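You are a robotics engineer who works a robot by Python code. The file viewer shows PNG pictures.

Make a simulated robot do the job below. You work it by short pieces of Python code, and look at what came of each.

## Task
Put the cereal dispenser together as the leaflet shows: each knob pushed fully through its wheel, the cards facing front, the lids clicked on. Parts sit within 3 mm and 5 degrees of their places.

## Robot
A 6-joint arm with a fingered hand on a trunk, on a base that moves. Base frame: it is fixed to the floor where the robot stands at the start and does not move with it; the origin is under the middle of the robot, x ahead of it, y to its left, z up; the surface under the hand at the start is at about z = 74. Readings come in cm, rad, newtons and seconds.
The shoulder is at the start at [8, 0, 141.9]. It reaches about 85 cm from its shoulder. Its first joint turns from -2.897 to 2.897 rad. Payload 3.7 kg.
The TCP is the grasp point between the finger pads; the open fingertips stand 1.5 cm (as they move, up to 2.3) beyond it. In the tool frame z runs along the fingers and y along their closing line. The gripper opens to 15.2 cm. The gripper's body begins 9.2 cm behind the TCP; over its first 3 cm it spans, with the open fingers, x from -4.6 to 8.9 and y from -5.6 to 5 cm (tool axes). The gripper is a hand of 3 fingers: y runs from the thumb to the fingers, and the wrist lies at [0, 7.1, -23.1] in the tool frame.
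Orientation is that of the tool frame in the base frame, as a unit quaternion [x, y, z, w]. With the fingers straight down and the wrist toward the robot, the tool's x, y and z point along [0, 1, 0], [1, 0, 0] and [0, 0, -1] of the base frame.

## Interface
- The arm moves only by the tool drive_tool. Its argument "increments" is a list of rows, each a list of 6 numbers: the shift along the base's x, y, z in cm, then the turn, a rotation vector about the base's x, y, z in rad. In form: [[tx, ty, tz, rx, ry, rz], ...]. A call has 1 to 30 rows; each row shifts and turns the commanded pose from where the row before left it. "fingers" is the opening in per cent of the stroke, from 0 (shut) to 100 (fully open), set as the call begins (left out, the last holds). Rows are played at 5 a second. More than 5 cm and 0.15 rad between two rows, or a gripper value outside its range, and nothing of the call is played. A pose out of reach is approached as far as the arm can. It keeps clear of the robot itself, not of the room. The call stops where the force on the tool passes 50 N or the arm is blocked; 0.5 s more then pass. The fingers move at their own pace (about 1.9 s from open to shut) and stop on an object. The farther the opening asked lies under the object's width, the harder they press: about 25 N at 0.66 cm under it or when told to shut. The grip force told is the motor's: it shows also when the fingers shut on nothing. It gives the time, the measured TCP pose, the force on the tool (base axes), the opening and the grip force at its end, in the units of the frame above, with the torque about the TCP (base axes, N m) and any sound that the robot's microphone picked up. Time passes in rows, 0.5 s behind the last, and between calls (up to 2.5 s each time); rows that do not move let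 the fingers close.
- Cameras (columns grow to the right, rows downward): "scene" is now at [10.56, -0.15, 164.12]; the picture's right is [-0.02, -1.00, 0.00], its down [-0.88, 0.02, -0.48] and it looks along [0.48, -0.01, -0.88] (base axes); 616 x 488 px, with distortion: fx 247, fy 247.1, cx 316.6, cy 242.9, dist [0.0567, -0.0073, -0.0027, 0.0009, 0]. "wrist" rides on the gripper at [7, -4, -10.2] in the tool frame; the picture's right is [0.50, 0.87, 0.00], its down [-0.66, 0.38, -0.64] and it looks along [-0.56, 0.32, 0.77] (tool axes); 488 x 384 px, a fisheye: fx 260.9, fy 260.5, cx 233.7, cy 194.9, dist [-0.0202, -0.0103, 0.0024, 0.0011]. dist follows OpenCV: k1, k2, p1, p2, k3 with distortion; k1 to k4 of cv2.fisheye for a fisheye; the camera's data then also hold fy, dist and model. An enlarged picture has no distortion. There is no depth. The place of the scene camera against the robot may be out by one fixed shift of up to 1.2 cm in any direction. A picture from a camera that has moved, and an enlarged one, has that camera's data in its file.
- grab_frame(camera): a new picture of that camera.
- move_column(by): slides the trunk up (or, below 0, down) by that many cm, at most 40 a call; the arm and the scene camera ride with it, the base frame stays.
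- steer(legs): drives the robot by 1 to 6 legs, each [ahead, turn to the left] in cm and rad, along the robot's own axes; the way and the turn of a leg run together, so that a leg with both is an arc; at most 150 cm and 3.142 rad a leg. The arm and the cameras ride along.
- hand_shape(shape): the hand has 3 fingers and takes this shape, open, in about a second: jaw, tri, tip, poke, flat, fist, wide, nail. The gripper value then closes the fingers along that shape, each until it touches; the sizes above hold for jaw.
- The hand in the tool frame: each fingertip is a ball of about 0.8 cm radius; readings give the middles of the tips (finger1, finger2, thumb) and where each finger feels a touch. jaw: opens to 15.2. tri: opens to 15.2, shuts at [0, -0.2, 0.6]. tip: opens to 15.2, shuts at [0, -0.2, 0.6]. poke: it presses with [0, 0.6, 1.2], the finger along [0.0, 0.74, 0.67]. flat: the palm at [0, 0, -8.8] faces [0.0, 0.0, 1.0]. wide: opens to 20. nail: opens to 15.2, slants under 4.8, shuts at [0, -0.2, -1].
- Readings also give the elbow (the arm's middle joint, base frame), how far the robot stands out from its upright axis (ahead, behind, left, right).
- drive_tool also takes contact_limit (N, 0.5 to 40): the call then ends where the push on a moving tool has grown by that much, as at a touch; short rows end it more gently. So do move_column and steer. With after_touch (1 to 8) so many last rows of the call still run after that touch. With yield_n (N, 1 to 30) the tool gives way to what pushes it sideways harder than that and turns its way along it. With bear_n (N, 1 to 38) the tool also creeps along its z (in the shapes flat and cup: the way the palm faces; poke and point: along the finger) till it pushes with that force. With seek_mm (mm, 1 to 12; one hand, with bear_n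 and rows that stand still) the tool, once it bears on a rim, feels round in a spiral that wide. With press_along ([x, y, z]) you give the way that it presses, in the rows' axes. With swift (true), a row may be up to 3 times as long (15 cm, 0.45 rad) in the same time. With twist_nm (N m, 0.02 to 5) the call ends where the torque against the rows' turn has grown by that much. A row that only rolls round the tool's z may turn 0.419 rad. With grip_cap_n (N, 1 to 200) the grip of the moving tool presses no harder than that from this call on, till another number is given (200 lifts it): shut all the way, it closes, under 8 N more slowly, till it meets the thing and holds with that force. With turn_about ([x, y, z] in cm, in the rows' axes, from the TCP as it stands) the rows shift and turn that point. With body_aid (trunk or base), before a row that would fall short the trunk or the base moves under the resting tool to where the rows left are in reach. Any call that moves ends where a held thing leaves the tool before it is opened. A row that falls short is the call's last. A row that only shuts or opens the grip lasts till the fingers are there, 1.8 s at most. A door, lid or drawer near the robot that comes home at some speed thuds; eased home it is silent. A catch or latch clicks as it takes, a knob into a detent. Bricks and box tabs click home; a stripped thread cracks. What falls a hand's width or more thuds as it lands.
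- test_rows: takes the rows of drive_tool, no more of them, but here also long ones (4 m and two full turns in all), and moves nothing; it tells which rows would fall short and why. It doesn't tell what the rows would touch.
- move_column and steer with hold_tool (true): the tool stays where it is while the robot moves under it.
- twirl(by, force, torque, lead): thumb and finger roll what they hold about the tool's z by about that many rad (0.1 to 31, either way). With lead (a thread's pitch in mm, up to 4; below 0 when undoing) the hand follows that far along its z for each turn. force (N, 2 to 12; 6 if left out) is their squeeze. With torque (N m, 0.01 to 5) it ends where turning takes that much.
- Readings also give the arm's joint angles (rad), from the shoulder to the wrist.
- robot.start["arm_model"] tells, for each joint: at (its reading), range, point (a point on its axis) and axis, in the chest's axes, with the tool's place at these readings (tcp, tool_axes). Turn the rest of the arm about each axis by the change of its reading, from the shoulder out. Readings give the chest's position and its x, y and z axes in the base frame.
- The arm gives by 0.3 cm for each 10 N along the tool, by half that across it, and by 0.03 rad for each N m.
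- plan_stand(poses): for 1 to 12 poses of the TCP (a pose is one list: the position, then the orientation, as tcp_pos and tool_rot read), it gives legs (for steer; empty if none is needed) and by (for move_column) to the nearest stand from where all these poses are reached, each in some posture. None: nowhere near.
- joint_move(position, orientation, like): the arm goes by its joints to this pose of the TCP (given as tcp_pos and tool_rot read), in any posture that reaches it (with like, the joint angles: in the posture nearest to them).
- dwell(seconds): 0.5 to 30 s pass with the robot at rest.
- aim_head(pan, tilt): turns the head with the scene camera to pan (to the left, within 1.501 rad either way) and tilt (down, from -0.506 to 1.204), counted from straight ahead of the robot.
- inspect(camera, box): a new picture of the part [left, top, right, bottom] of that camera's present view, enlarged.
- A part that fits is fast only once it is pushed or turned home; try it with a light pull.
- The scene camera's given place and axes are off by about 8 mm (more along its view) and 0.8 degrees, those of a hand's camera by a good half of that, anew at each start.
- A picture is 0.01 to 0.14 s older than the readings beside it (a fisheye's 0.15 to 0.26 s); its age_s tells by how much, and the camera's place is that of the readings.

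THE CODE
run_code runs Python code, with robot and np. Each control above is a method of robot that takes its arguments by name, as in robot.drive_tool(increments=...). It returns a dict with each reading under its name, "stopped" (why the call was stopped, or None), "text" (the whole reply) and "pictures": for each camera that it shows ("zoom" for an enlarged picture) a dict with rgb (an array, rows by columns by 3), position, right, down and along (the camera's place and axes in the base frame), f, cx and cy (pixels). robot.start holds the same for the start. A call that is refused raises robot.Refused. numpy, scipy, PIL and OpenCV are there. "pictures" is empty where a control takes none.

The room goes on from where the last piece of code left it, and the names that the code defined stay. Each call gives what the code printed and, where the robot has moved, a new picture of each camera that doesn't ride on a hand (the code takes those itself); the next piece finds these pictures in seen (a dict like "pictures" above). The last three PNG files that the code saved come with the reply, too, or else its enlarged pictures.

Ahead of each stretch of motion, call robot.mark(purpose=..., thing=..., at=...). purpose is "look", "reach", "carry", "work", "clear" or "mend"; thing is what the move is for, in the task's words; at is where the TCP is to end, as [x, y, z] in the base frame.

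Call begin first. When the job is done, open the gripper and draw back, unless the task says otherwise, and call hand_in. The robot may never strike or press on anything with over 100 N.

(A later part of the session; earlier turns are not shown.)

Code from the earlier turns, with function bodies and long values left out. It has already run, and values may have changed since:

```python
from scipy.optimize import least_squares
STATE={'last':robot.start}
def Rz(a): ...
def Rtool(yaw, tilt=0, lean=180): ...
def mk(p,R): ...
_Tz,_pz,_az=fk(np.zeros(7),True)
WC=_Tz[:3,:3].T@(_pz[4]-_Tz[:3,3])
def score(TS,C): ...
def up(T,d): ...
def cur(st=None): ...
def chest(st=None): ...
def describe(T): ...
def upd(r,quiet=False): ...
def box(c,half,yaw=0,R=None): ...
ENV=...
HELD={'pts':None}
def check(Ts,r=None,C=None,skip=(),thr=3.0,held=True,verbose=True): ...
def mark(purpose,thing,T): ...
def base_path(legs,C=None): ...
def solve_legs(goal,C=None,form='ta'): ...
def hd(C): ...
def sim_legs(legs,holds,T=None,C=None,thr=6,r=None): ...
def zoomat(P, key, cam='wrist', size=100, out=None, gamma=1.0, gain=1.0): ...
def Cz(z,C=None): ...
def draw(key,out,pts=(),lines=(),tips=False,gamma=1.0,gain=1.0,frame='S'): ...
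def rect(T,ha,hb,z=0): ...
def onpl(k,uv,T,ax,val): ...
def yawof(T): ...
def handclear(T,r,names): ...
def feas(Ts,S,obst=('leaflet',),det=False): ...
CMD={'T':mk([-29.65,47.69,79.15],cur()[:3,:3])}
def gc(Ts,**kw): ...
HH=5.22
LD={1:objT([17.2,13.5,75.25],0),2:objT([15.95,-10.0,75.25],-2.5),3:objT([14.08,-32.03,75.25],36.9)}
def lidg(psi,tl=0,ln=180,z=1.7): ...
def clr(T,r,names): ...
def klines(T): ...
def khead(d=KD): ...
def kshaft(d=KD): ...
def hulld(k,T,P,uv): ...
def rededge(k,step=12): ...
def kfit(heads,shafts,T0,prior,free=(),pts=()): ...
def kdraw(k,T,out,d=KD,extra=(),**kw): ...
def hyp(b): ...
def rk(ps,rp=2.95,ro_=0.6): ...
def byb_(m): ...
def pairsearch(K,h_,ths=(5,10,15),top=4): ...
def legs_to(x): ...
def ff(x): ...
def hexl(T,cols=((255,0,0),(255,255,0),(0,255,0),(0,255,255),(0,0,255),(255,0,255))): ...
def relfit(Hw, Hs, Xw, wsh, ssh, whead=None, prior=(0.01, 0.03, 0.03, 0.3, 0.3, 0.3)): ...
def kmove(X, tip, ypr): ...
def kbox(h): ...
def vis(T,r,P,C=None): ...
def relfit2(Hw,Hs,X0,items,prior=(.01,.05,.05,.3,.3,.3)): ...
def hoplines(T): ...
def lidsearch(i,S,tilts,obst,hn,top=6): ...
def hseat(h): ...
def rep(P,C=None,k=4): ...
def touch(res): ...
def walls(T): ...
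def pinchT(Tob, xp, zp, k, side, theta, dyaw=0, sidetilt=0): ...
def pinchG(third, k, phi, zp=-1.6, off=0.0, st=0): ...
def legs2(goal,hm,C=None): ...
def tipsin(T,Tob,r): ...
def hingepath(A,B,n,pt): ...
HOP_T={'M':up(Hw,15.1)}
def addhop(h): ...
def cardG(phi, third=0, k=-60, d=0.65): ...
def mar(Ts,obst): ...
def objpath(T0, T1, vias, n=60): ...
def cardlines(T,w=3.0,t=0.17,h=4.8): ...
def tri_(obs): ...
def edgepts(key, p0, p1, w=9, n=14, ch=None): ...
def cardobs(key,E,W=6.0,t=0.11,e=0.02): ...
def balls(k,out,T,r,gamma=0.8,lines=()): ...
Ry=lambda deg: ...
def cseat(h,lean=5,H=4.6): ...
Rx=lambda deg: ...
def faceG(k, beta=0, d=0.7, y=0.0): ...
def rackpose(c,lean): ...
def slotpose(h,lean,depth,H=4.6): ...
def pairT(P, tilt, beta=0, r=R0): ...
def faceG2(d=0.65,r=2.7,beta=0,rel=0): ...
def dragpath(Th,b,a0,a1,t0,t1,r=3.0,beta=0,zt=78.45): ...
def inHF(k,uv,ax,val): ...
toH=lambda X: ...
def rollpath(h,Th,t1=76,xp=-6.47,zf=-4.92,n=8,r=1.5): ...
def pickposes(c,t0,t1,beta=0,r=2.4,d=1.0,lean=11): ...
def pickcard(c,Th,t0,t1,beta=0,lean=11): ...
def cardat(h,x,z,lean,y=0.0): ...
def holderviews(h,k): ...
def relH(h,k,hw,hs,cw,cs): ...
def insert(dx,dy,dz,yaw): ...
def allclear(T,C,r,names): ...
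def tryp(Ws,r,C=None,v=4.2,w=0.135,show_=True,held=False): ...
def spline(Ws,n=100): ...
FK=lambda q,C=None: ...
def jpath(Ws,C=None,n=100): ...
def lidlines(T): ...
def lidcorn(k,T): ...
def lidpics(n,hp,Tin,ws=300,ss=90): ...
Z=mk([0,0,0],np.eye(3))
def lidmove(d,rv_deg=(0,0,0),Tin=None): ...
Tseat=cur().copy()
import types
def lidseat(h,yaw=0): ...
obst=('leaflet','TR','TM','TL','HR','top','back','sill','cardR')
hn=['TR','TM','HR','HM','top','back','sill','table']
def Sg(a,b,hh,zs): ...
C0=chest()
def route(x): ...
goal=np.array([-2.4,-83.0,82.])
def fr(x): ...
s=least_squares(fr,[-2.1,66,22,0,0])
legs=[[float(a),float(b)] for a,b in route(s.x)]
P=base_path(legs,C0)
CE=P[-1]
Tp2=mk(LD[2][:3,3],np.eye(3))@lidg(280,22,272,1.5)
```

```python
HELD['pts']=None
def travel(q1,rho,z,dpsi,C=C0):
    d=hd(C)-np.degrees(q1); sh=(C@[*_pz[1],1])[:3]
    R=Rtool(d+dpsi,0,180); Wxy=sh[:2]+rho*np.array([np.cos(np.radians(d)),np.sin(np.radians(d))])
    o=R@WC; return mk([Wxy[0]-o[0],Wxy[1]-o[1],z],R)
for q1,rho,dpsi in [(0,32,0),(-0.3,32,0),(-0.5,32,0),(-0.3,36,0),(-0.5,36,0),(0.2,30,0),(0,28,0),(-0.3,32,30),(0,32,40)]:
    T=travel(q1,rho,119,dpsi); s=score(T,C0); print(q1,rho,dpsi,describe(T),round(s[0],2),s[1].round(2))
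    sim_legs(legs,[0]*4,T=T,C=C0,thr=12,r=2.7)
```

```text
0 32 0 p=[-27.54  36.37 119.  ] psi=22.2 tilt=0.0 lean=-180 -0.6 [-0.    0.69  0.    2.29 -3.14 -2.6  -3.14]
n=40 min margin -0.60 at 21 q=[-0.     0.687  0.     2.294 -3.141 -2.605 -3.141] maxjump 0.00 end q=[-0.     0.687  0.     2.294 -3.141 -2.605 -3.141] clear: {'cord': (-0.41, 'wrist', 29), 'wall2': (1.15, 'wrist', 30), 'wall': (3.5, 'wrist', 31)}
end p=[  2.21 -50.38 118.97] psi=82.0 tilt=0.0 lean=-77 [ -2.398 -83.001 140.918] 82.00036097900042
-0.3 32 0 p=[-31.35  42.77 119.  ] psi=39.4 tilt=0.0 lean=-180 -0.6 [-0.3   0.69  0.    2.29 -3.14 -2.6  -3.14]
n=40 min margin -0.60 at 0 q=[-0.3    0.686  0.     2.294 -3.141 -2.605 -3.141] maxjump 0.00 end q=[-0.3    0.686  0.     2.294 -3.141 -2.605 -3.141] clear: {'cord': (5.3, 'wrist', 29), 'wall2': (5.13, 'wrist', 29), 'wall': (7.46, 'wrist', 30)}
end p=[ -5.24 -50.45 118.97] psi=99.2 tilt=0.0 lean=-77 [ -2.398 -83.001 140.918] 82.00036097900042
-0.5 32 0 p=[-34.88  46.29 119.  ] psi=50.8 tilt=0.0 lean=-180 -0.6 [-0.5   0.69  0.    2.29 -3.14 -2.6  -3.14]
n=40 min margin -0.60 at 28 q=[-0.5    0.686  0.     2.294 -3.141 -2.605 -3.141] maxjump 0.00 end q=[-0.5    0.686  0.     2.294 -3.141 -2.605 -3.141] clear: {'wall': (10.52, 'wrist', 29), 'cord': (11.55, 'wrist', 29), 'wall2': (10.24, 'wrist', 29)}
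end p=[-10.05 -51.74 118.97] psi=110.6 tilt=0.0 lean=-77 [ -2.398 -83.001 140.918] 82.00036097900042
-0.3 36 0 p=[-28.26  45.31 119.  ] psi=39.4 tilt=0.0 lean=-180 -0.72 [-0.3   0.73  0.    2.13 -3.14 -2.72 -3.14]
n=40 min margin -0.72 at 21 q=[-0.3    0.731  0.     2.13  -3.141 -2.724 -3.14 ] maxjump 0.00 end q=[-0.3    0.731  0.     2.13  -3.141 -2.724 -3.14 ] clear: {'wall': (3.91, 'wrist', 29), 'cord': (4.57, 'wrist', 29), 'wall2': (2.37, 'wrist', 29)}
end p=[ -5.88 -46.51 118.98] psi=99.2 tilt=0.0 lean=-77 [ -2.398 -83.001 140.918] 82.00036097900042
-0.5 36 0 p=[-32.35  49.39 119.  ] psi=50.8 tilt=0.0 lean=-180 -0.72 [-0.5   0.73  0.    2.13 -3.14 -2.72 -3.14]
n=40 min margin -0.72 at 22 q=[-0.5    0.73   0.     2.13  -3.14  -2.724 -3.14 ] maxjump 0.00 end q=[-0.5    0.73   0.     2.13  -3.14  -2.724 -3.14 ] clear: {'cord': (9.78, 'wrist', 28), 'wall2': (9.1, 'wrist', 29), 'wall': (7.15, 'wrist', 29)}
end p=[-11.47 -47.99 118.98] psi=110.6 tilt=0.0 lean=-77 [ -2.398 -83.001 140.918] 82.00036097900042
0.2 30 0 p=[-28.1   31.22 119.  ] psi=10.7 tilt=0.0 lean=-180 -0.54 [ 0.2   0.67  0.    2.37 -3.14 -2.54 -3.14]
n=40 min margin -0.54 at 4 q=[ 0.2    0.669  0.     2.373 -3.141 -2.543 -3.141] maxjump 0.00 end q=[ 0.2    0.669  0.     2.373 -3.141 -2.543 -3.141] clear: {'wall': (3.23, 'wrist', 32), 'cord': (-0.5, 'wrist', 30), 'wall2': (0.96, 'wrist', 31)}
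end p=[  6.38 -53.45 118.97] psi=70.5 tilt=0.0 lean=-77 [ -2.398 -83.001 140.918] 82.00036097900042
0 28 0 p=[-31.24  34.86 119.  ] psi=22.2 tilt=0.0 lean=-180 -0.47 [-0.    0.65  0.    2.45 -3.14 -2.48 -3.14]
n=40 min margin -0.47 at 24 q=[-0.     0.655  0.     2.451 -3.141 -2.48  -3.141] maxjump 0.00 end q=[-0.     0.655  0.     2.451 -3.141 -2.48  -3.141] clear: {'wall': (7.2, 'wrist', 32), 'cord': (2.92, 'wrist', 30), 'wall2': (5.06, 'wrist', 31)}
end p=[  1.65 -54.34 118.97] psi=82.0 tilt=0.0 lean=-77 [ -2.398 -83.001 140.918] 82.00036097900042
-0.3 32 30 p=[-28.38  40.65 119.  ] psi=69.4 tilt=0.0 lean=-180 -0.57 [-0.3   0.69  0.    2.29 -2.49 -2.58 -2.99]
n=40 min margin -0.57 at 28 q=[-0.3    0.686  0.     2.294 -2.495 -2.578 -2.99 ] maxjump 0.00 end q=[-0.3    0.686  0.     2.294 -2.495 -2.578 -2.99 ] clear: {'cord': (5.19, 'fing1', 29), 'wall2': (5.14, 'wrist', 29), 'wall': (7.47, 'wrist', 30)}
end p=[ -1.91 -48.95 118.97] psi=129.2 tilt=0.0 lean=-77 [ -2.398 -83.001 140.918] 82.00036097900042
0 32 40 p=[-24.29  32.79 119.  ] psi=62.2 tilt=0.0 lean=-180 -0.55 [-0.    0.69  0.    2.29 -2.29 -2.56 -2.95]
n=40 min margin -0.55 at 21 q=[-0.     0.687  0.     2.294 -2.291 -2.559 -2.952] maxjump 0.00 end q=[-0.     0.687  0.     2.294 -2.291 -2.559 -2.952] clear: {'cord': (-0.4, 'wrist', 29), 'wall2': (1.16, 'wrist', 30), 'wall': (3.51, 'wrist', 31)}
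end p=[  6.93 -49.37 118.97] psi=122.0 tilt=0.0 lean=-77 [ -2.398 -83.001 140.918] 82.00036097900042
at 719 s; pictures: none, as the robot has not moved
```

```python
res_=[]
for a in (-12,-8,-4,0,3):
  for tl in (21,23,25):
    best=[]
    for ln in range(240,300,5):
      for dps in (-5,-10,-15,-20,-25,-30,-40):
        G=lidg(ln+dps,tl,ln,1.45)
        Tp=mk(LD[2][:3,3],np.eye(3))@G; Gl=np.linalg.inv(LD[2])@Tp
        Tq=lidseat('M')@Gl
        m1,c1,q1_=feas([Tp,up(Tp,4)],Sg(a,-83.0,85,range(92,125,2)),obst=obst,det=True)
        m2,c2,q2_=feas([Tq,up(Tq,3)],Sg(a,-83.0,85,range(120,147,2)),obst=obst,det=True)
        s1=np.where(q1_[:,6]<0,np.minimum(m1,c1/15),-9); s2=np.where(q2_[:,6]<0,np.minimum(m2,c2/15),-9); j1=s1.argmax(); j2=s2.argmax()
        best.append((round(float(min(s1[j1],s2[j2])),2),ln,ln+dps,92+2*int(j1),round(float(m1[j1]),2),round(float(c1[j1]),1),120+2*int(j2),round(float(m2[j2]),2),round(float(handclear(Tp,2.7,hn[:-1])),1),q1_[j1,6].round(2),q2_[j2,6].round(2)))
    print(a,tl); [print('   ',b) for b in sorted(best,reverse=True)[:2]]
print(_Tz[:3,:3].round(3),WC)
```

```text
-12 21
    (-0.01, 270, 240, 92, 0.03, 5.2, 132, -0.01, 0.8, np.float64(-2.97), np.float64(-2.6))
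    (-0.01, 265, 240, 92, 0.03, 4.7, 132, -0.01, 0.7, np.float64(-2.97), np.float64(-2.58))
-12 23
    (0.05, 255, 240, 122, 0.07, 4.1, 132, 0.05, 0.4, np.float64(-2.92), np.float64(-2.61))
    (0.04, 270, 240, 92, 0.04, 5.7, 132, 0.06, 0.8, np.float64(-2.96), np.float64(-2.65))
-12 25
    (0.11, 265, 235, 120, 0.17, 5.1, 132, 0.11, 0.7, np.float64(-2.83), np.float64(-2.52))
    (0.1, 260, 235, 118, 0.19, 4.5, 132, 0.1, 0.5, np.float64(-2.82), np.float64(-2.51))
-8 21
    (0.03, 270, 240, 122, 0.1, 5.2, 132, 0.03, 0.8, np.float64(-2.9), np.float64(-2.56))
    (0.03, 265, 240, 122, 0.13, 4.7, 132, 0.03, 0.7, np.float64(-2.87), np.float64(-2.55))
-8 23
    (0.1, 270, 240, 122, 0.1, 5.7, 132, 0.1, 0.8, np.float64(-2.9), np.float64(-2.58))
    (0.1, 265, 240, 122, 0.13, 5.2, 132, 0.1, 0.7, np.float64(-2.87), np.float64(-2.58))
-8 25
    (0.16, 260, 240, 122, 0.16, 5.1, 132, 0.16, 0.5, np.float64(-2.84), np.float64(-2.58))
    (0.14, 265, 235, 120, 0.27, 5.1, 132, 0.14, 0.7, np.float64(-2.73), np.float64(-2.46))
-4 21
    (0.06, 275, 245, 92, 0.06, 6.3, 132, 0.06, 1.0, np.float64(-2.94), np.float64(-2.63))
    (0.06, 270, 245, 124, 0.06, 5.8, 132, 0.07, 0.9, np.float64(-2.94), np.float64(-2.63))
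-4 23
    (0.12, 260, 245, 124, 0.12, 5.2, 132, 0.12, 0.6, np.float64(-2.88), np.float64(-2.62))
    (0.11, 270, 240, 122, 0.21, 5.7, 132, 0.11, 0.8, np.float64(-2.79), np.float64(-2.52))
-4 25
    (0.17, 270, 240, 124, 0.22, 6.2, 132, 0.17, 0.8, np.float64(-2.78), np.float64(-2.52))
    (0.17, 265, 240, 122, 0.24, 5.7, 132, 0.17, 0.7, np.float64(-2.76), np.float64(-2.52))
0 21
    (0.06, 275, 245, 124, 0.16, 6.3, 132, 0.06, 1.0, np.float64(-2.85), np.float64(-2.55))
    (0.06, 270, 245, 124, 0.18, 5.8, 132, 0.06, 0.9, np.float64(-2.82), np.float64(-2.54))
0 23
    (0.12, 275, 245, 124, 0.16, 6.8, 132, 0.12, 1.0, np.float64(-2.85), np.float64(-2.57))
    (0.12, 270, 245, 124, 0.18, 6.3, 132, 0.12, 0.9, np.float64(-2.82), np.float64(-2.56))
0 25
    (0.19, 270, 245, 124, 0.19, 6.8, 132, 0.19, 0.9, np.float64(-2.82), np.float64(-2.57))
    (0.18, 265, 245, 124, 0.22, 6.2, 132, 0.18, 0.7, np.float64(-2.78), np.float64(-2.56))
3 21
    (0.06, 275, 250, 124, 0.09, 6.9, 132, 0.06, 1.1, np.float64(-2.91), np.float64(-2.61))
    (0.06, 270, 250, 124, 0.12, 6.4, 132, 0.06, 0.9, np.float64(-2.89), np.float64(-2.6))
3 23
    (0.12, 270, 250, 124, 0.12, 6.9, 132, 0.12, 0.9, np.float64(-2.88), np.float64(-2.62))
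    (0.11, 265, 250, 124, 0.14, 6.3, 132, 0.11, 0.8, np.float64(-2.86), np.float64(-2.61))
3 25
    (0.17, 275, 245, 124, 0.25, 7.3, 132, 0.17, 1.0, np.float64(-2.75), np.float64(-2.51))
    (0.16, 270, 245, 124, 0.28, 6.8, 132, 0.16, 0.9, np.float64(-2.72), np.float64(-2.5))
[[-0.     0.766  0.643]
 [ 1.    -0.     0.   ]
 [ 0.     0.643 -0.766]] [  0.007   7.064 -23.058]
at 719 s; pictures: none, as the robot has not moved
```

```python
for q1,rho,dpsi,z in [(-0.3,32,130,118),(-0.5,30,130,118),(-0.5,30,150,118),(-0.7,32,130,118),(-0.4,27,140,118),(-0.7,30,150,118)]:
    T=travel(q1,rho,z,dpsi); s=score(T,C0); print(q1,rho,dpsi,describe(T),round(s[0],2),s[1].round(2))
    sim_legs(legs,[0]*4,T=T,C=C0,thr=12,r=2.7)
Tp2=mk(LD[2][:3,3],np.eye(3))@lidg(246,22,270,1.55)
print(clr(Tp2,2.7,hn),clr(Tp2,2.4,hn), tipsin(Tp2,LD[2],1.85))
```

```text
-0.3 32 130 p=[-18.95  45.97 118.  ] psi=169.4 tilt=0.0 lean=-180 -0.3 [-0.3   0.66  0.    2.29 -0.73 -2.31 -2.94]
n=40 min margin -0.30 at 35 q=[-0.3    0.655  0.     2.295 -0.729 -2.309 -2.943] maxjump 0.00 end q=[-0.3    0.655  0.     2.295 -0.729 -2.309 -2.943] clear: {'TL': (9.26, 'fing2', 2), 'lidL': (8.98, 'fing2', 2), 'lidLk': (10.93, 'fing2', 2), 'TM': (11.24, 'fing2', 3), 'wall': (0.04, 'fing2', 30), 'cord': (-1.33, 'cam', 29), 'wall2': (-2.03, 'fing2', 29)}
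end p=[ -1.77 -38.13 117.98] psi=-130.8 tilt=0.0 lean=-77 [ -2.398 -83.001 140.918] 82.00036097900042
-0.5 30 130 p=[-24.62  50.33 118.  ] psi=-179.2 tilt=0.0 lean=-180 -0.35 [-0.5   0.64  0.    2.37 -0.77 -2.35 -3.  ]
n=40 min margin -0.35 at 35 q=[-0.5    0.635  0.     2.374 -0.767 -2.352 -2.999] maxjump 0.00 end q=[-0.5    0.635  0.     2.374 -0.767 -2.352 -2.999] clear: {'lidL': (10.78, 'fing2', 3), 'TL': (11.03, 'fing2', 3), 'wall': (4.5, 'fing2', 30), 'cord': (1.8, 'cam', 29), 'wall2': (3.61, 'fing2', 29), 'leaflet': (11.44, 'elbow', 39)}
end p=[ -8.39 -40.84 117.98] psi=-119.4 tilt=0.0 lean=-77 [ -2.398 -83.001 140.918] 82.00036097900042
-0.5 30 150 p=[-25.09  52.74 118.  ] psi=-159.2 tilt=0.0 lean=-180 -0.32 [-0.5   0.64  0.    2.37 -0.46 -2.33 -3.05]
n=40 min margin -0.32 at 1 q=[-0.5    0.635  0.     2.374 -0.458 -2.326 -3.051] maxjump 0.00 end q=[-0.5    0.635  0.     2.374 -0.458 -2.326 -3.051] clear: {'TL': (9.62, 'fing2', 3), 'lidL': (9.34, 'fing2', 3), 'lidLk': (11.38, 'fing2', 3), 'TM': (11.65, 'fing2', 4), 'cord': (3.62, 'cam', 29), 'wall': (3.56, 'cam', 30), 'wall2': (1.13, 'cam', 29), 'leaflet': (11.44, 'elbow', 39)}
end p=[-10.71 -40.03 117.98] psi=-99.4 tilt=0.0 lean=-77 [ -2.398 -83.001 140.918] 82.00036097900042
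-0.7 32 130 p=[-28.86  56.8  118.  ] psi=-167.7 tilt=0.0 lean=-180 -0.3 [-0.7   0.65  0.    2.29 -0.73 -2.31 -2.94]
n=40 min margin -0.30 at 0 q=[-0.7    0.655  0.     2.295 -0.729 -2.309 -2.943] maxjump 0.00 end q=[-0.7    0.655  0.     2.295 -0.729 -2.309 -2.943] clear: {'TL': (10.28, 'fing2', 4), 'lidL': (10.03, 'fing2', 4), 'wall': (6.25, 'fing2', 29), 'cord': (8.54, 'cam', 28), 'wall2': (6.3, 'cam', 29), 'leaflet': (10.12, 'elbow', 39)}
end p=[-16.11 -41.24 117.98] psi=-107.9 tilt=0.0 lean=-77 [ -2.398 -83.001 140.918] 82.00036097900042
-0.4 27 140 p=[-24.54  46.72 118.  ] psi=-174.9 tilt=0.0 lean=-180 -0.41 [-0.4   0.61  0.    2.49 -0.67 -2.41 -3.1 ]
n=40 min margin -0.41 at 35 q=[-0.4    0.612  0.     2.49  -0.669 -2.412 -3.104] maxjump 0.00 end q=[-0.4    0.612  0.     2.49  -0.669 -2.412 -3.104] clear: {'lidL': (11.88, 'fing2', 2), 'cord': (1.46, 'cam', 29), 'wall2': (2.57, 'fing2', 29), 'wall': (5.02, 'fing2', 30)}
end p=[ -5.23 -42.58 117.98] psi=-115.1 tilt=0.0 lean=-77 [ -2.398 -83.001 140.918] 82.00036097900042
-0.7 30 150 p=[-30.72  57.3  118.  ] psi=-147.7 tilt=0.0 lean=-180 -0.32 [-0.7   0.64  0.    2.37 -0.46 -2.33 -3.05]
n=40 min margin -0.32 at 35 q=[-0.7    0.635  0.     2.374 -0.458 -2.326 -3.051] maxjump 0.00 end q=[-0.7    0.635  0.     2.374 -0.458 -2.326 -3.051] clear: {'lidL': (9.97, 'fing2', 4), 'TL': (10.23, 'fing2', 4), 'lidLk': (11.78, 'fing2', 4), 'cord': (8.36, 'cam', 28), 'wall2': (7.7, 'cam', 29), 'wall': (6.56, 'cam', 29), 'leaflet': (9.8, 'elbow', 39)}
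end p=[-17.48 -42.6  117.98] psi=-87.9 tilt=0.0 lean=-77 [ -2.398 -83.001 140.918] 82.00036097900042
{'back': (0.87, 'fing1', 5), 'table': (1.1, 'fing0', 0)} {'back': (1.0, 'fing1', 5), 'table': (1.19, 'fing0', 0)} [array([ 1.15, -1.34,  0.99]), array([-1.83, -0.26,  1.48]), array([0.68, 1.6 , 2.18])]
at 719 s; pictures: none, as the robot has not moved
```

```python
for back in (0,5):
  Tup=up(Tseat,6.0); Tup[0,3]-=back
  print(describe(Tup),score(Tup,C0))
  for th in (60,70,80,90):
    L=[[0,-np.radians(th)],[0,legs[0][1]+np.radians(th)]]+legs[1:]
    print(th,end=' '); sim_legs(L,[1,0,0,0,0],T=Tup,C=C0,thr=10,r=2.7)
```

```text
p=[ -0.27  12.08 117.46] psi=128.3 tilt=16.9 lean=123 (np.float64(0.2576329774534898), array([ 0.482,  0.722,  0.   ,  1.83 , -0.672, -1.711, -2.744]))
60 n=50 min margin 0.24 at 6 q=[-0.386  0.717  0.     1.842 -0.776 -1.766 -2.693] maxjump 0.12 end q=[-0.749  0.744  0.     1.778 -0.807 -1.759 -2.645] clear: {'TM': (6.21, 'fing1', 12), 'TL': (6.23, 'fing1', 10), 'lidL': (5.99, 'fing1', 10), 'lidLk': (3.97, 'fing1', 0), 'TR': (6.77, 'fing1', 13), 'cord': (4.59, 'fing2', 37), 'wall2': (2.16, 'fing2', 37), 'wall': (-5.36, 'fing2', 39)}
end p=[-20.82 -26.95 117.46] psi=-111.9 tilt=16.9 lean=-117 [ -2.398 -83.001 140.918] 82.00036097900042
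70 n=50 min margin 0.24 at 5 q=[-0.386  0.717  0.     1.842 -0.776 -1.766 -2.693] maxjump 0.15 end q=[-0.945  0.765  0.     1.727 -0.819 -1.747 -2.615] clear: {'TM': (6.21, 'fing1', 12), 'TL': (6.23, 'fing1', 10), 'lidL': (5.99, 'fing1', 10), 'lidLk': (3.97, 'fing1', 0), 'TR': (6.55, 'fing1', 13), 'wall': (0.49, 'fing2', 39)}
end p=[-30.28 -31.   117.47] psi=-101.9 tilt=16.9 lean=-107 [ -2.398 -83.001 140.918] 82.0003609790004
80 n=50 min margin 0.24 at 5 q=[-0.509  0.724  0.     1.825 -0.788 -1.765 -2.678] maxjump 0.17 end q=[-1.135  0.79   0.     1.666 -0.825 -1.73  -2.582] clear: {'TM': (6.21, 'fing1', 13), 'TL': (6.23, 'fing1', 10), 'lidL': (5.99, 'fing1', 10), 'lidLk': (3.87, 'fing1', 10), 'TR': (6.54, 'fing1', 14), 'wall': (7.85, 'fing2', 39)}
end p=[-38.88 -36.63 117.47] psi=-91.9 tilt=16.9 lean=-97 [ -2.398 -83.001 140.918] 82.00036097900042
90 n=50 min margin 0.24 at 4 q=[-0.448  0.721  0.     1.834 -0.782 -1.766 -2.686] maxjump 0.19 end q=[-1.319  0.819  0.     1.598 -0.828 -1.708 -2.548] clear: {'TM': (6.21, 'fing1', 15), 'TL': (6.23, 'fing1', 11), 'lidL': (5.99, 'fing1', 11), 'lidLk': (3.84, 'fing1', 10), 'TR': (6.41, 'fing1', 16)}
end p=[-46.38 -43.67 117.47] psi=-81.9 tilt=16.9 lean=-87 [ -2.398 -83.001 140.918] 82.0003609790004
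p=[ -5.27  12.08 117.46] psi=128.3 tilt=16.9 lean=123 (np.float64(0.16756426961558413), array([ 0.494,  0.633,  0.   ,  2.053, -0.678, -1.812, -2.834]))
60 n=50 min margin 0.15 at 6 q=[-0.392  0.628  0.     2.065 -0.804 -1.862 -2.789] maxjump 0.13 end q=[-0.761  0.652  0.     2.006 -0.84  -1.856 -2.744] clear: {'TM': (6.46, 'fing1', 11), 'TL': (6.23, 'fing1', 10), 'lidL': (5.99, 'fing1', 10), 'lidLk': (4.66, 'fing1', 9), 'TR': (9.03, 'fing2', 12), 'wall': (-1.62, 'fing2', 39), 'cord': (5.12, 'fing2', 37), 'wall2': (5.11, 'cam', 38), 'leaflet': (9.85, 'elbow', 49)}
end p=[-18.34 -31.29 117.46] psi=-111.9 tilt=16.9 lean=-117 [ -2.398 -83.001 140.918] 82.00036097900042
70 n=50 min margin 0.15 at 5 q=[-0.392  0.628  0.     2.065 -0.804 -1.862 -2.789] maxjump 0.15 end q=[-0.959  0.67   0.     1.96  -0.852 -1.845 -2.714] clear: {'TM': (6.31, 'fing1', 11), 'TL': (6.23, 'fing1', 10), 'lidL': (5.99, 'fing1', 10), 'lidLk': (4.66, 'fing1', 9), 'TR': (8.81, 'fing1', 13), 'wall': (3.6, 'fing2', 39)}
end p=[-27.08 -34.84 117.46] psi=-101.9 tilt=16.9 lean=-107 [ -2.398 -83.001 140.918] 82.0003609790004
80 n=50 min margin 0.15 at 4 q=[-0.35   0.627  0.     2.07  -0.799 -1.862 -2.793] maxjump 0.17 end q=[-1.15   0.692  0.     1.905 -0.859 -1.83  -2.683] clear: {'TM': (6.47, 'fing1', 12), 'TL': (6.23, 'fing1', 10), 'lidL': (5.99, 'fing1', 10), 'lidLk': (4.66, 'fing1', 9), 'TR': (8.8, 'fing1', 14)}
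end p=[-35.06 -39.85 117.47] psi=-91.9 tilt=16.9 lean=-97 [ -2.398 -83.001 140.918] 82.00036097900042
90 n=50 min margin 0.15 at 4 q=[-0.454  0.631  0.     2.058 -0.811 -1.862 -2.782] maxjump 0.19 end q=[-1.335  0.717  0.     1.844 -0.86  -1.811 -2.65 ] clear: {'TM': (6.33, 'fing1', 12), 'TL': (6.23, 'fing1', 11), 'lidL': (5.99, 'fing1', 11), 'lidLk': (4.66, 'fing1', 9), 'TR': (8.82, 'fing1', 16)}
end p=[-42.06 -46.18 117.47] psi=-81.9 tilt=16.9 lean=-87 [ -2.398 -83.001 140.918] 82.0003609790004
at 719 s; pictures: none, as the robot has not moved
```

```python
Tup=up(Tseat,6.5); Tup[0,3]-=4
mark('clear','lid',Tup)
gc([up(Tseat,-0.03)])
A=CMD['T']
Ts=[A,up(A,0.3),up(A,1.1),up(A,2.4)]+[mk(A[:3,3]+d,A[:3,:3]) for d in ([-0.5,0,4.0],[-1.8,0,5.4],[-3.2,0,6.2])]+[Tup]
check(Ts,r=2.6)
res=gc(Ts,r=2.6,hold=2); print(touch(res))
zoomat(HOP_T['M'][:3,3]+[0,0,-2],'l1s7',cam='scene',size=170)
LN=sum([rect(HOP_T[x],HH,HH) for x in 'MR'],[])
draw('l1s7','a.png',lines=LN+rect(lidseat('L'),5.45,5.45))
zoomat(HOP_T['L'][:3,3]+[0,-8,0],'l1w7',size=370)
draw('l1w7','b.png',lines=LN+rect(lidseat('L'),5.45,5.45))
```

```text
t=720.0 p=[ -0.33  12.16 111.55] psi=128.3 tilt=17.0 lean=124 F=[-0.3 -0.2 -1.2] M=[-0.05 -0.01  0.02] w=2.22 g=14.9 stop=None
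   q [0.48, 0.602, 0.0, 1.78, -0.663, -1.578, -2.637] base [-58.2  24.  141. ] 22.2 tips [[1.59, 0.99, 0.43], [-1.62, 0.9, 0.49], [-0.08, -1.8, 0.65]] ['touch: [[1.23, 0.68, 0.56], [-1.06, 0.73, 0.39], [0.04, -1.24, 0.52]]', "joints allow a turn about the tool's z of: [0.873, -0.349]", 'stops so far: 3']
   meas-cmd [-0.06  0.09  0.12] [-0.05 -0.15  0.02]
n=8 min margin 0.18 at 7 q=[ 0.492  0.663  0.     2.004 -0.677 -1.798 -2.822] maxjump 0.07 end q=[ 0.492  0.663  0.     2.004 -0.677 -1.798 -2.822] clear: {'TL': (0.21, 'fing1', 0), 'lidL': (-0.03, 'fing1', 0), 'lidLk': (0.02, 'fing2', 0)}
t=723.0 p=[ -4.04  12.01 117.87] psi=128.3 tilt=16.9 lean=124 F=[ 0.4 -0.2  0.4] M=[-0.    0.01 -0.01] w=3.61 g=0.0 stop=None
   q [0.492, 0.661, 0.0, 2.004, -0.675, -1.798, -2.819] base [-58.2  24.  141. ] 22.2 tips [[2.31, 1.31, 0.55], [-2.3, 1.3, 0.63], [-0.06, -2.6, 0.56]] ['mean force: [0.06, 0.17, -0.35]', "joints allow a turn about the tool's z of: [0.698, -0.175]", 'stops so far: 3']
   meas-cmd [ 0.24 -0.07 -0.09] [ 0.05 -0.1   0.02]
no touch
at 723 s; pictures: scene, a.png, b.png
```

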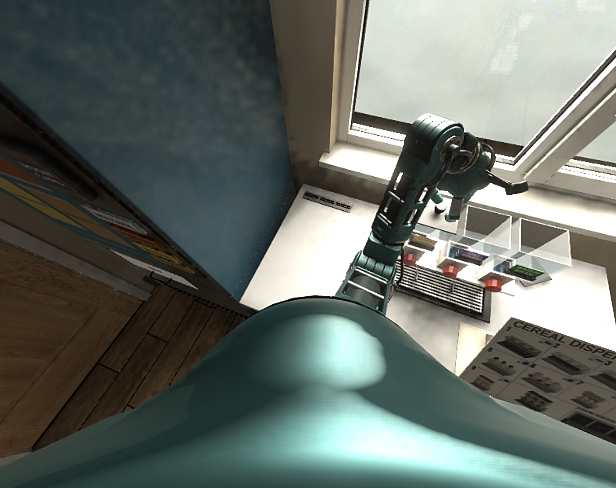

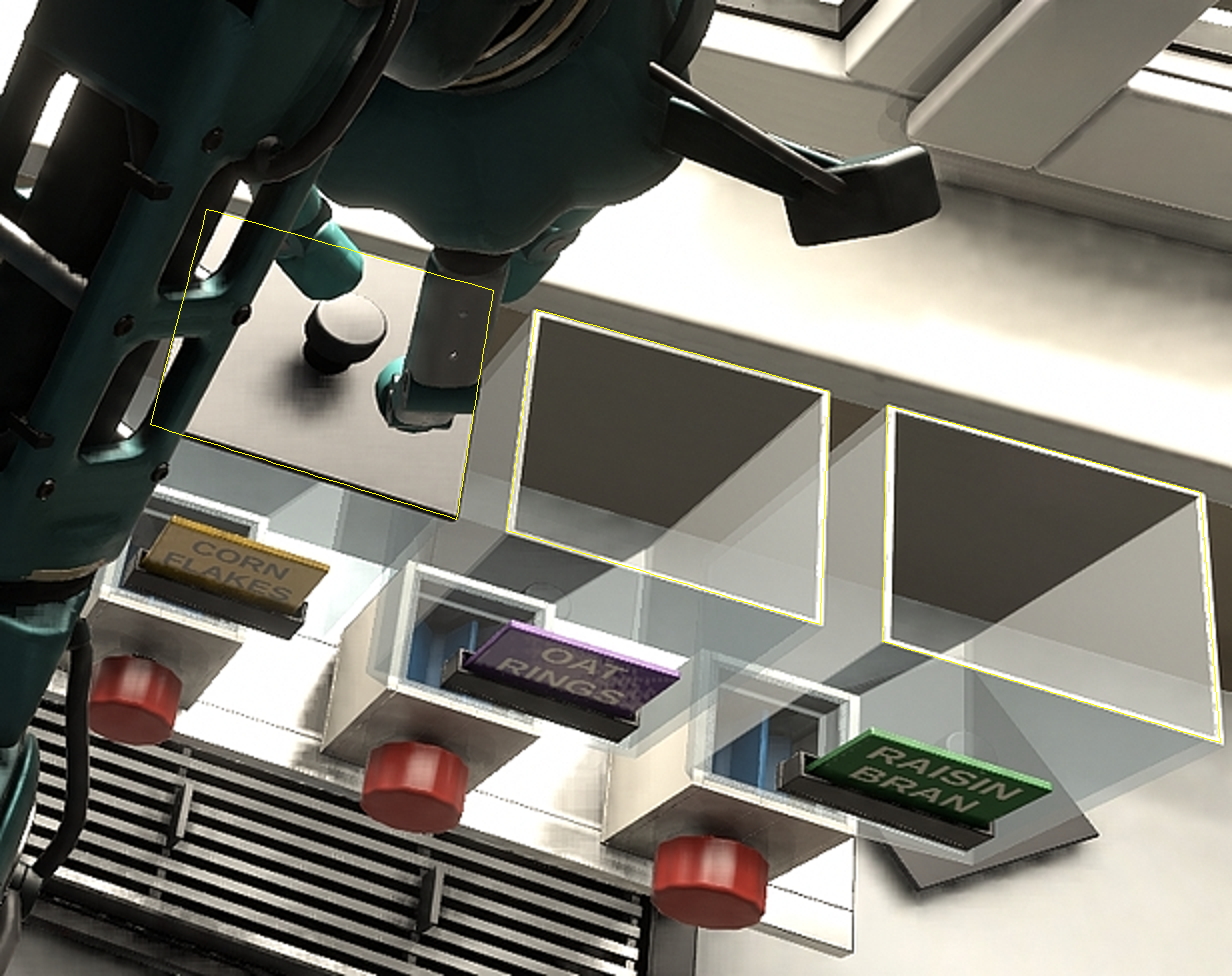

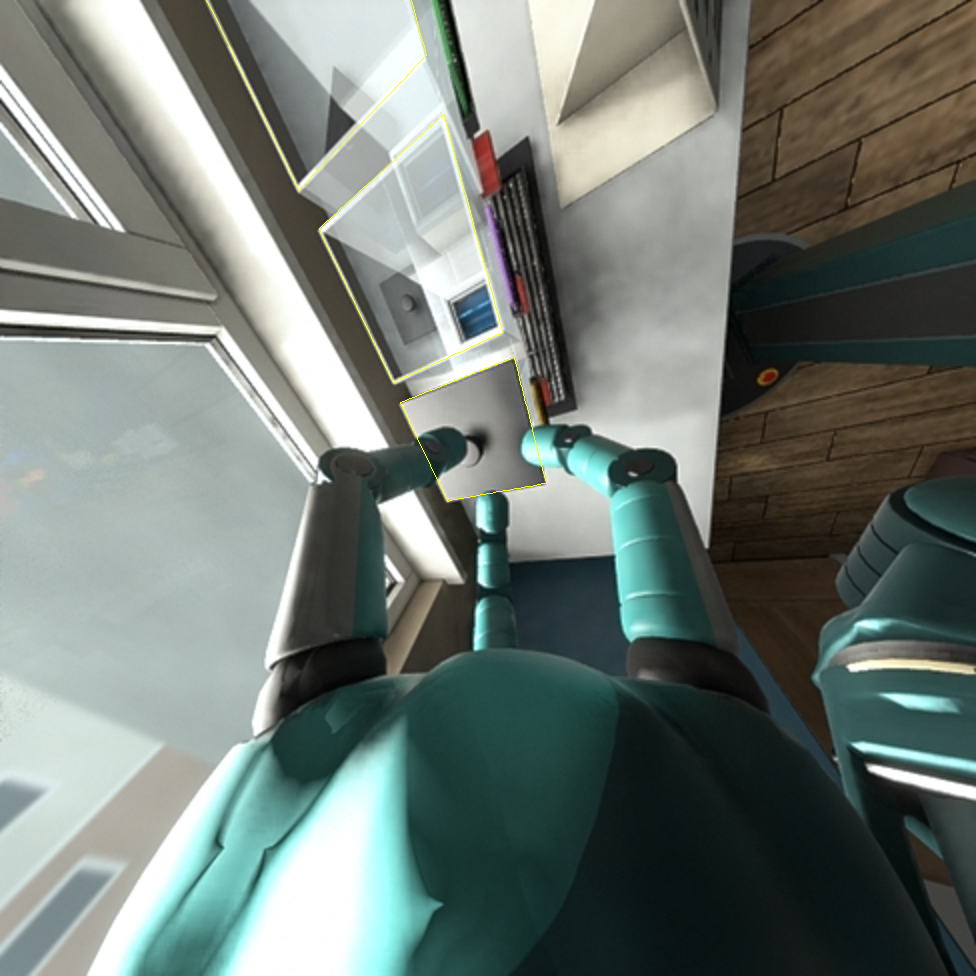

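```python
zoomat(HOP_T['L'][:3,3]+[-6,-6,-6],'l1s8',cam='scene',size=110)
CLN=sum([cardlines(HOP_T[x]@mk([-6.02,0.03,-4.27+0.13],np.eye(3)),t=.2,h=4.3) for x in 'LMR'],[])
draw('l1s8','a.png',lines=CLN)
zoomat(HOP_T['M'][:3,3]+[0,-5,0],'l1s9',cam='scene',size=124)
draw('l1s9','b.png')
```

```text
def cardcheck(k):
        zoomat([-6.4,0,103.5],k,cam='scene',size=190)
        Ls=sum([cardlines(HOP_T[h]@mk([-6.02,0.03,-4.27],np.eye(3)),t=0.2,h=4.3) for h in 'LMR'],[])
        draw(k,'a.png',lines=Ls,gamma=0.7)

at 723 s; pictures: a.png, b.png
```

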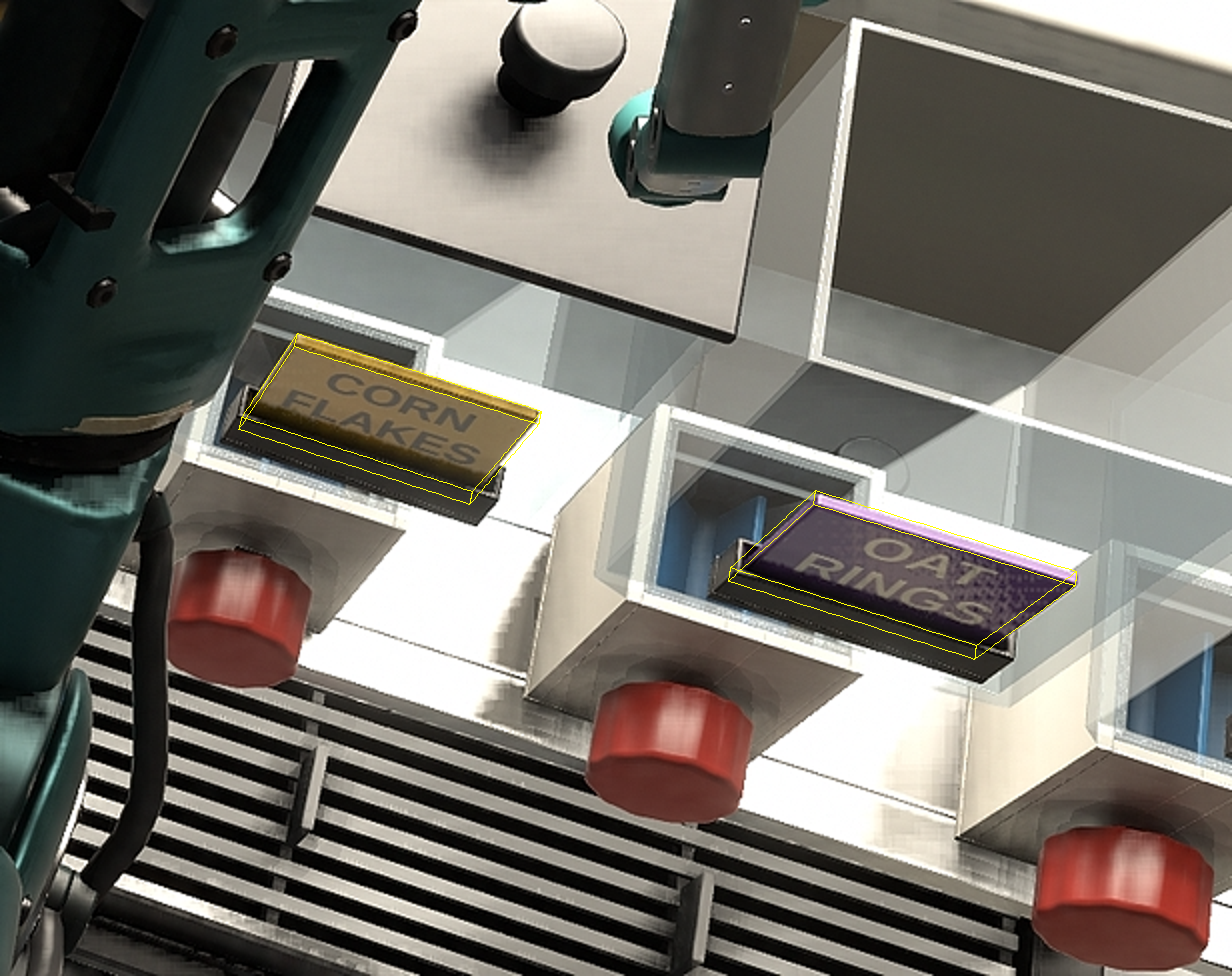

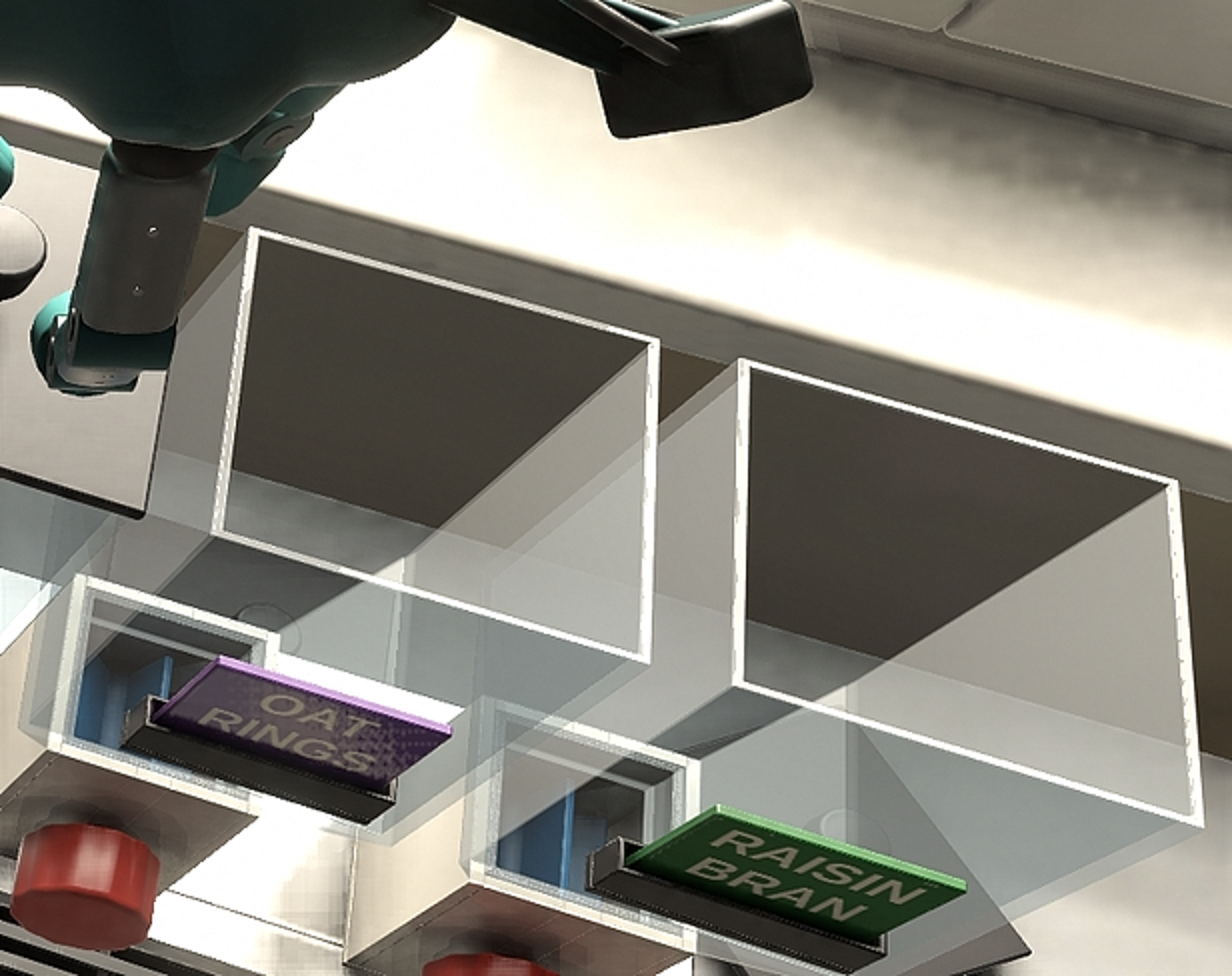

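```python
k='l1s9'
RIM={}
for hp,cs in {'M':[(249,227),(660,339),(650,663),(211,535)],'R':[(738,359),(1179,481),(1204,828),(732,686)]}.items():
    P=np.array([onpl(k,c,Z,2,109.3) for c in cs]); RIM[hp]=P
    yw=np.mean([np.arctan2(*(P[0]-P[3])[[1,0]]),np.arctan2(*(P[1]-P[2])[[1,0]]),np.arctan2(*(P[0]-P[1])[[1,0]])-np.pi/2,np.arctan2(*(P[3]-P[2])[[1,0]])-np.pi/2])
    print(hp,P.tolist(),P.mean(0).round(2),np.degrees(yw).round(2),[np.linalg.norm(P[i]-P[i-1]).round(2) for i in range(4)])
print('lidL fr',onpl(k,(146,511),Z,2,109.62))
C0=chest()
s=least_squares(fr,[-2.1,66,22,0,0]); legs=[[float(a),float(b)] for a,b in route(s.x)]
th=np.radians(80); L=[[0,-th],[0,legs[0][1]+th]]+legs[1:]
Tend,Cend=sim_legs(L,[1,0,0,0,0],thr=10,r=2.7)
mark('reach','lid',Tend)
res=upd(robot.steer(legs=[L[0]],hold_tool=True))
```

```text
M [[4.94, 4.82, 109.3], [4.91, -5.77, 109.3], [-5.55, -5.69, 109.3], [-5.56, 4.86, 109.3]] [ -0.31  -0.44 109.3 ] -0.19 [np.float64(10.5), np.float64(10.59), np.float64(10.46), np.float64(10.55)]
R [[4.95, -7.71, 109.3], [4.86, -18.33, 109.3], [-5.63, -18.14, 109.3], [-5.52, -7.59, 109.3]] [ -0.33 -12.94 109.3 ] -0.69 [np.float64(10.47), np.float64(10.62), np.float64(10.49), np.float64(10.55)]
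lidL fr [ -5.65   6.61 109.62]
n=50 min margin 0.17 at 4 q=[-0.346  0.657  0.     2.014 -0.789 -1.842 -2.774] maxjump 0.17 end q=[-1.143  0.724  0.     1.846 -0.847 -1.809 -2.663] clear: {'TM': (6.66, 'fing1', 12), 'TL': (6.64, 'fing1', 0), 'lidL': (6.4, 'fing1', 0), 'lidLk': (4.55, 'fing1', 0), 'TR': (8.35, 'fing1', 14), 'wall': (9.45, 'fing2', 39)}
end p=[-36.04 -38.91 117.87] psi=-91.9 tilt=16.9 lean=-96 [ -2.397 -83.001 140.996] 82.00059365498664
t=734.6 p=[ -3.96  12.35 117.9 ] psi=128.3 tilt=16.9 lean=124 F=[-0.5 -0.3 -0.4] M=[-0.02  0.01  0.03] w=3.61 g=0.0 stop=None
   q [-1.145, 0.723, 0.0, 1.852, -0.852, -1.813, -2.662] base [-58.2  24.  141. ] -57.5 tips [[2.31, 1.31, 0.55], [-2.3, 1.3, 0.63], [-0.06, -2.6, 0.56]] ['stops so far: 3']
at 735 s; pictures: scene
```

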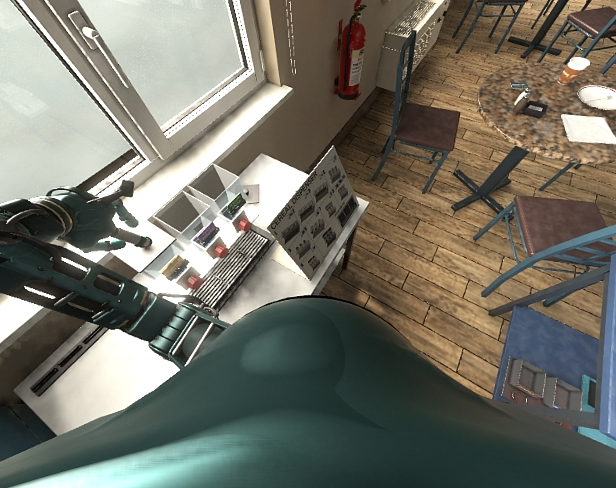

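```python
C0=chest()
s=least_squares(fr,[-0.7,66,22,0,0]); legs=[[float(a),float(b)] for a,b in route(s.x)]; print(np.round(legs,3))
Tend,Cend=sim_legs(legs,[0,0,0,0],thr=10,r=2.7)
res=upd(robot.steer(legs=legs[:3]))
print(base_path(legs[:3],C0)[-1][:2,3].round(1),hd(base_path(legs[:3],C0)[-1]))
```

```text
[[ 0.    -0.716]
 [66.233  0.   ]
 [86.     1.787]
 [21.845  1.365]]
n=40 min margin 0.20 at 7 q=[-1.145  0.725  0.     1.844 -0.851 -1.81  -2.658] maxjump 0.00 end q=[-1.145  0.725  0.     1.844 -0.851 -1.81  -2.658] clear: {'TM': (6.68, 'fing1', 2), 'TL': (6.68, 'fing1', 1), 'lidL': (6.44, 'fing1', 1), 'lidLk': (4.72, 'fing1', 0), 'TR': (8.39, 'fing1', 4), 'wall': (9.48, 'fing2', 29)}
end p=[-36.09 -38.94 117.91] psi=-92.2 tilt=16.9 lean=-96 [ -2.397 -83.001 141.015] 82.00061603686302
t=745.0 p=[ 18.04 -56.57 117.87] psi=-171.5 tilt=16.8 lean=-176 F=[-0.7 -0.5 -0.1] M=[-0.02 -0.04  0.  ] w=3.61 g=0.0 stop=None
   q [-1.145, 0.723, 0.0, 1.852, -0.852, -1.813, -2.662] base [-18.9 -97.9 141. ] 2.8 tips [[2.31, 1.31, 0.55], [-2.3, 1.3, 0.63], [-0.06, -2.6, 0.56]] ['stops so far: 3', 'cut short: leg 3']
[-17.2 -96.8] 3.804914762436274
at 745 s; pictures: scene
```

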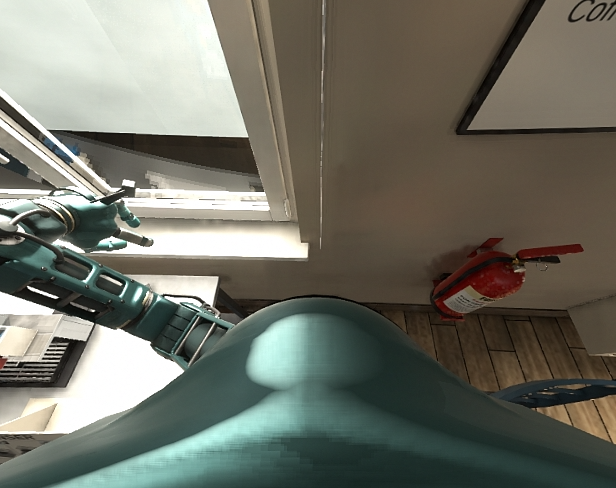

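```python
print(res['text'])
for g in [(-2.4,-83.0,82),(-2.4,-83.0,88),(-3,-83.0,85)]:
    for form in ('ta','aa','at'):
        L=solve_legs(g,form=form); print(g,form,np.round(L,3),end=' '); sim_legs(L,[0,0],thr=12,r=2.7)
```

```text
t: 745.0
tcp_pos: [63.24, -65.37, 117.87]
tool_rot: [-0.646, 0.749, -0.117, 0.087]
wrist_force: [-0.8, -0.3, -0.1]
moment: [-0.03, -0.03, 0.0]
width: 3.61
grasp_force: 0.0
shape: wide
fingertips: [[2.31, 1.31, 0.55], [-2.3, 1.3, 0.63], [-0.06, -2.6, 0.56]]
joint angles: [-1.145, 0.723, 0.0, 1.852, -0.852, -1.813, -2.662]
elbow: [39.22, -76.27, 117.68]
trunk travel left (down, up): [-77.1, 6.9]
robot x, y, heading: [15.81, -94.31, -0.246]
stands out: [44.6, 26.8, 45.5, 30.4]
chest position: [15.84, -94.09, 140.99]
chest axes: [[0.9698, -0.244, -0.0005], [0.244, 0.9698, -0.0003], [0.0006, 0.0001, 1.0]]
head pan, tilt: [-0.024, 1.073]
stops so far: 3
cut short: leg 3
(-2.4, -83.0, 82) ta [[ 0.    -0.016]
 [24.128  1.398]] n=20 min margin 0.19 at 0 q=[-1.143  0.726  0.     1.844 -0.851 -1.813 -2.659] maxjump 0.00 end q=[-1.143  0.726  0.     1.844 -0.851 -1.813 -2.659] clear: {'wall': (9.79, 'fing2', 9)}
end p=[-36.03 -38.93 117.89] psi=-92.3 tilt=16.8 lean=-96 [ -2.4   -83.    140.977] 82.00000000000115
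(-2.4, -83.0, 82) aa [[12.048  0.675]
 [12.048  0.706]] n=20 min margin 0.19 at 11 q=[-1.143  0.726  0.     1.844 -0.851 -1.813 -2.659] maxjump 0.00 end q=[-1.143  0.726  0.     1.844 -0.851 -1.813 -2.659] clear: {}
end p=[-36.03 -38.93 117.89] psi=-92.3 tilt=16.8 lean=-96 [ -2.4   -83.    140.977] 81.99999999999642
(-2.4, -83.0, 82) at [[24.037  1.366]
 [ 0.     0.016]] n=20 min margin 0.19 at 2 q=[-1.143  0.726  0.     1.844 -0.851 -1.813 -2.659] maxjump 0.00 end q=[-1.143  0.726  0.     1.844 -0.851 -1.813 -2.659] clear: {}
end p=[-36.03 -38.93 117.89] psi=-92.3 tilt=16.8 lean=-96 [ -2.4   -83.    140.977] 81.99999999999994
(-2.4, -83.0, 88) ta [[ 0.    -0.121]
 [24.789  1.607]] n=20 min margin 0.19 at 19 q=[-1.143  0.726  0.     1.844 -0.851 -1.813 -2.659] maxjump 0.00 end q=[-1.143  0.726  0.     1.844 -0.851 -1.813 -2.659] clear: {'wall': (5.69, 'fing2', 9)}
end p=[-40.45 -42.68 117.9 ] psi=-86.3 tilt=16.8 lean=-90 [ -2.4   -83.    140.977] 88.00000000000368
(-2.4, -83.0, 88) aa [[12.212  0.628]
 [12.212  0.859]] n=20 min margin 0.19 at 13 q=[-1.143  0.726  0.     1.844 -0.851 -1.813 -2.659] maxjump 0.00 end q=[-1.143  0.726  0.     1.844 -0.851 -1.813 -2.659] clear: {'wall': (11.96, 'fing2', 0)}
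end p=[-40.45 -42.68 117.9 ] psi=-86.3 tilt=16.8 lean=-90 [ -2.4   -83.    140.977] 88.00000000000001
(-2.4, -83.0, 88) at [[24.037  1.366]
 [ 0.     0.121]] n=20 min margin 0.19 at 2 q=[-1.143  0.726  0.     1.844 -0.851 -1.813 -2.659] maxjump 0.00 end q=[-1.143  0.726  0.     1.844 -0.851 -1.813 -2.659] clear: {}
end p=[-40.45 -42.68 117.9 ] psi=-86.3 tilt=16.8 lean=-90 [ -2.4   -83.    140.977] 87.99999999999997
(-3, -83.0, 85) ta [[ 0.    -0.032]
 [23.845  1.466]] n=20 min margin 0.19 at 17 q=[-1.143  0.726  0.     1.844 -0.851 -1.813 -2.659] maxjump 0.00 end q=[-1.143  0.726  0.     1.844 -0.851 -1.813 -2.659] clear: {'wall': (9.15, 'fing2', 9)}
end p=[-38.89 -40.75 117.89] psi=-89.3 tilt=16.8 lean=-93 [ -3.    -83.    140.977] 84.99999999999963
(-3, -83.0, 85) aa [[11.884  0.687]
 [11.884  0.747]] n=20 min margin 0.19 at 10 q=[-1.143  0.726  0.     1.844 -0.851 -1.813 -2.659] maxjump 0.00 end q=[-1.143  0.726  0.     1.844 -0.851 -1.813 -2.659] clear: {}
end p=[-38.89 -40.75 117.89] psi=-89.3 tilt=16.8 lean=-93 [ -3.    -83.    140.977] 85.00000000001076
(-3, -83.0, 85) at [[23.661  1.403]
 [ 0.     0.032]] n=20 min margin 0.19 at 0 q=[-1.143  0.726  0.     1.844 -0.851 -1.813 -2.659] maxjump 0.00 end q=[-1.143  0.726  0.     1.844 -0.851 -1.813 -2.659] clear: {}
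end p=[-38.89 -40.75 117.89] psi=-89.3 tilt=16.8 lean=-93 [ -3.    -83.    140.977] 84.99999999999997
at 745 s; pictures: none, as the robot has not moved
```

```python
L=solve_legs((-2.6,-83.2,83),form='aa'); print(np.round(L,3))
res=upd(robot.steer(legs=L))
CMD['T']=cur()
print([l for l in res['text'].split('\n') if 'cut' in l or 'stop' in l])
zoomat([8,-12,88],'E9a',cam='scene',size=230)
draw('E9a','a.png',lines=lidlines(LD[2])+lidlines(LD[3])+sum([rect(HOP_T[x],HH,HH) for x in 'MR'],[])+rect(lidseat('L'),5.45,5.45))
```

```text
[[11.921  0.666]
 [11.921  0.733]]
t=749.6 p=[-36.89 -40.13 117.95] psi=-91.1 tilt=16.9 lean=-95 F=[-0.2  0.8  0.4] M=[-0.06 -0.01  0.  ] w=3.61 g=0.0 stop=None
   q [-1.145, 0.723, 0.0, 1.854, -0.852, -1.815, -2.662] base [ -2.6 -83.4 140.9] 83.0 tips [[2.31, 1.31, 0.55], [-2.3, 1.3, 0.63], [-0.06, -2.6, 0.56]] ['stops so far: 3']
['stops so far: 3']
at 750 s; pictures: scene, a.png
```

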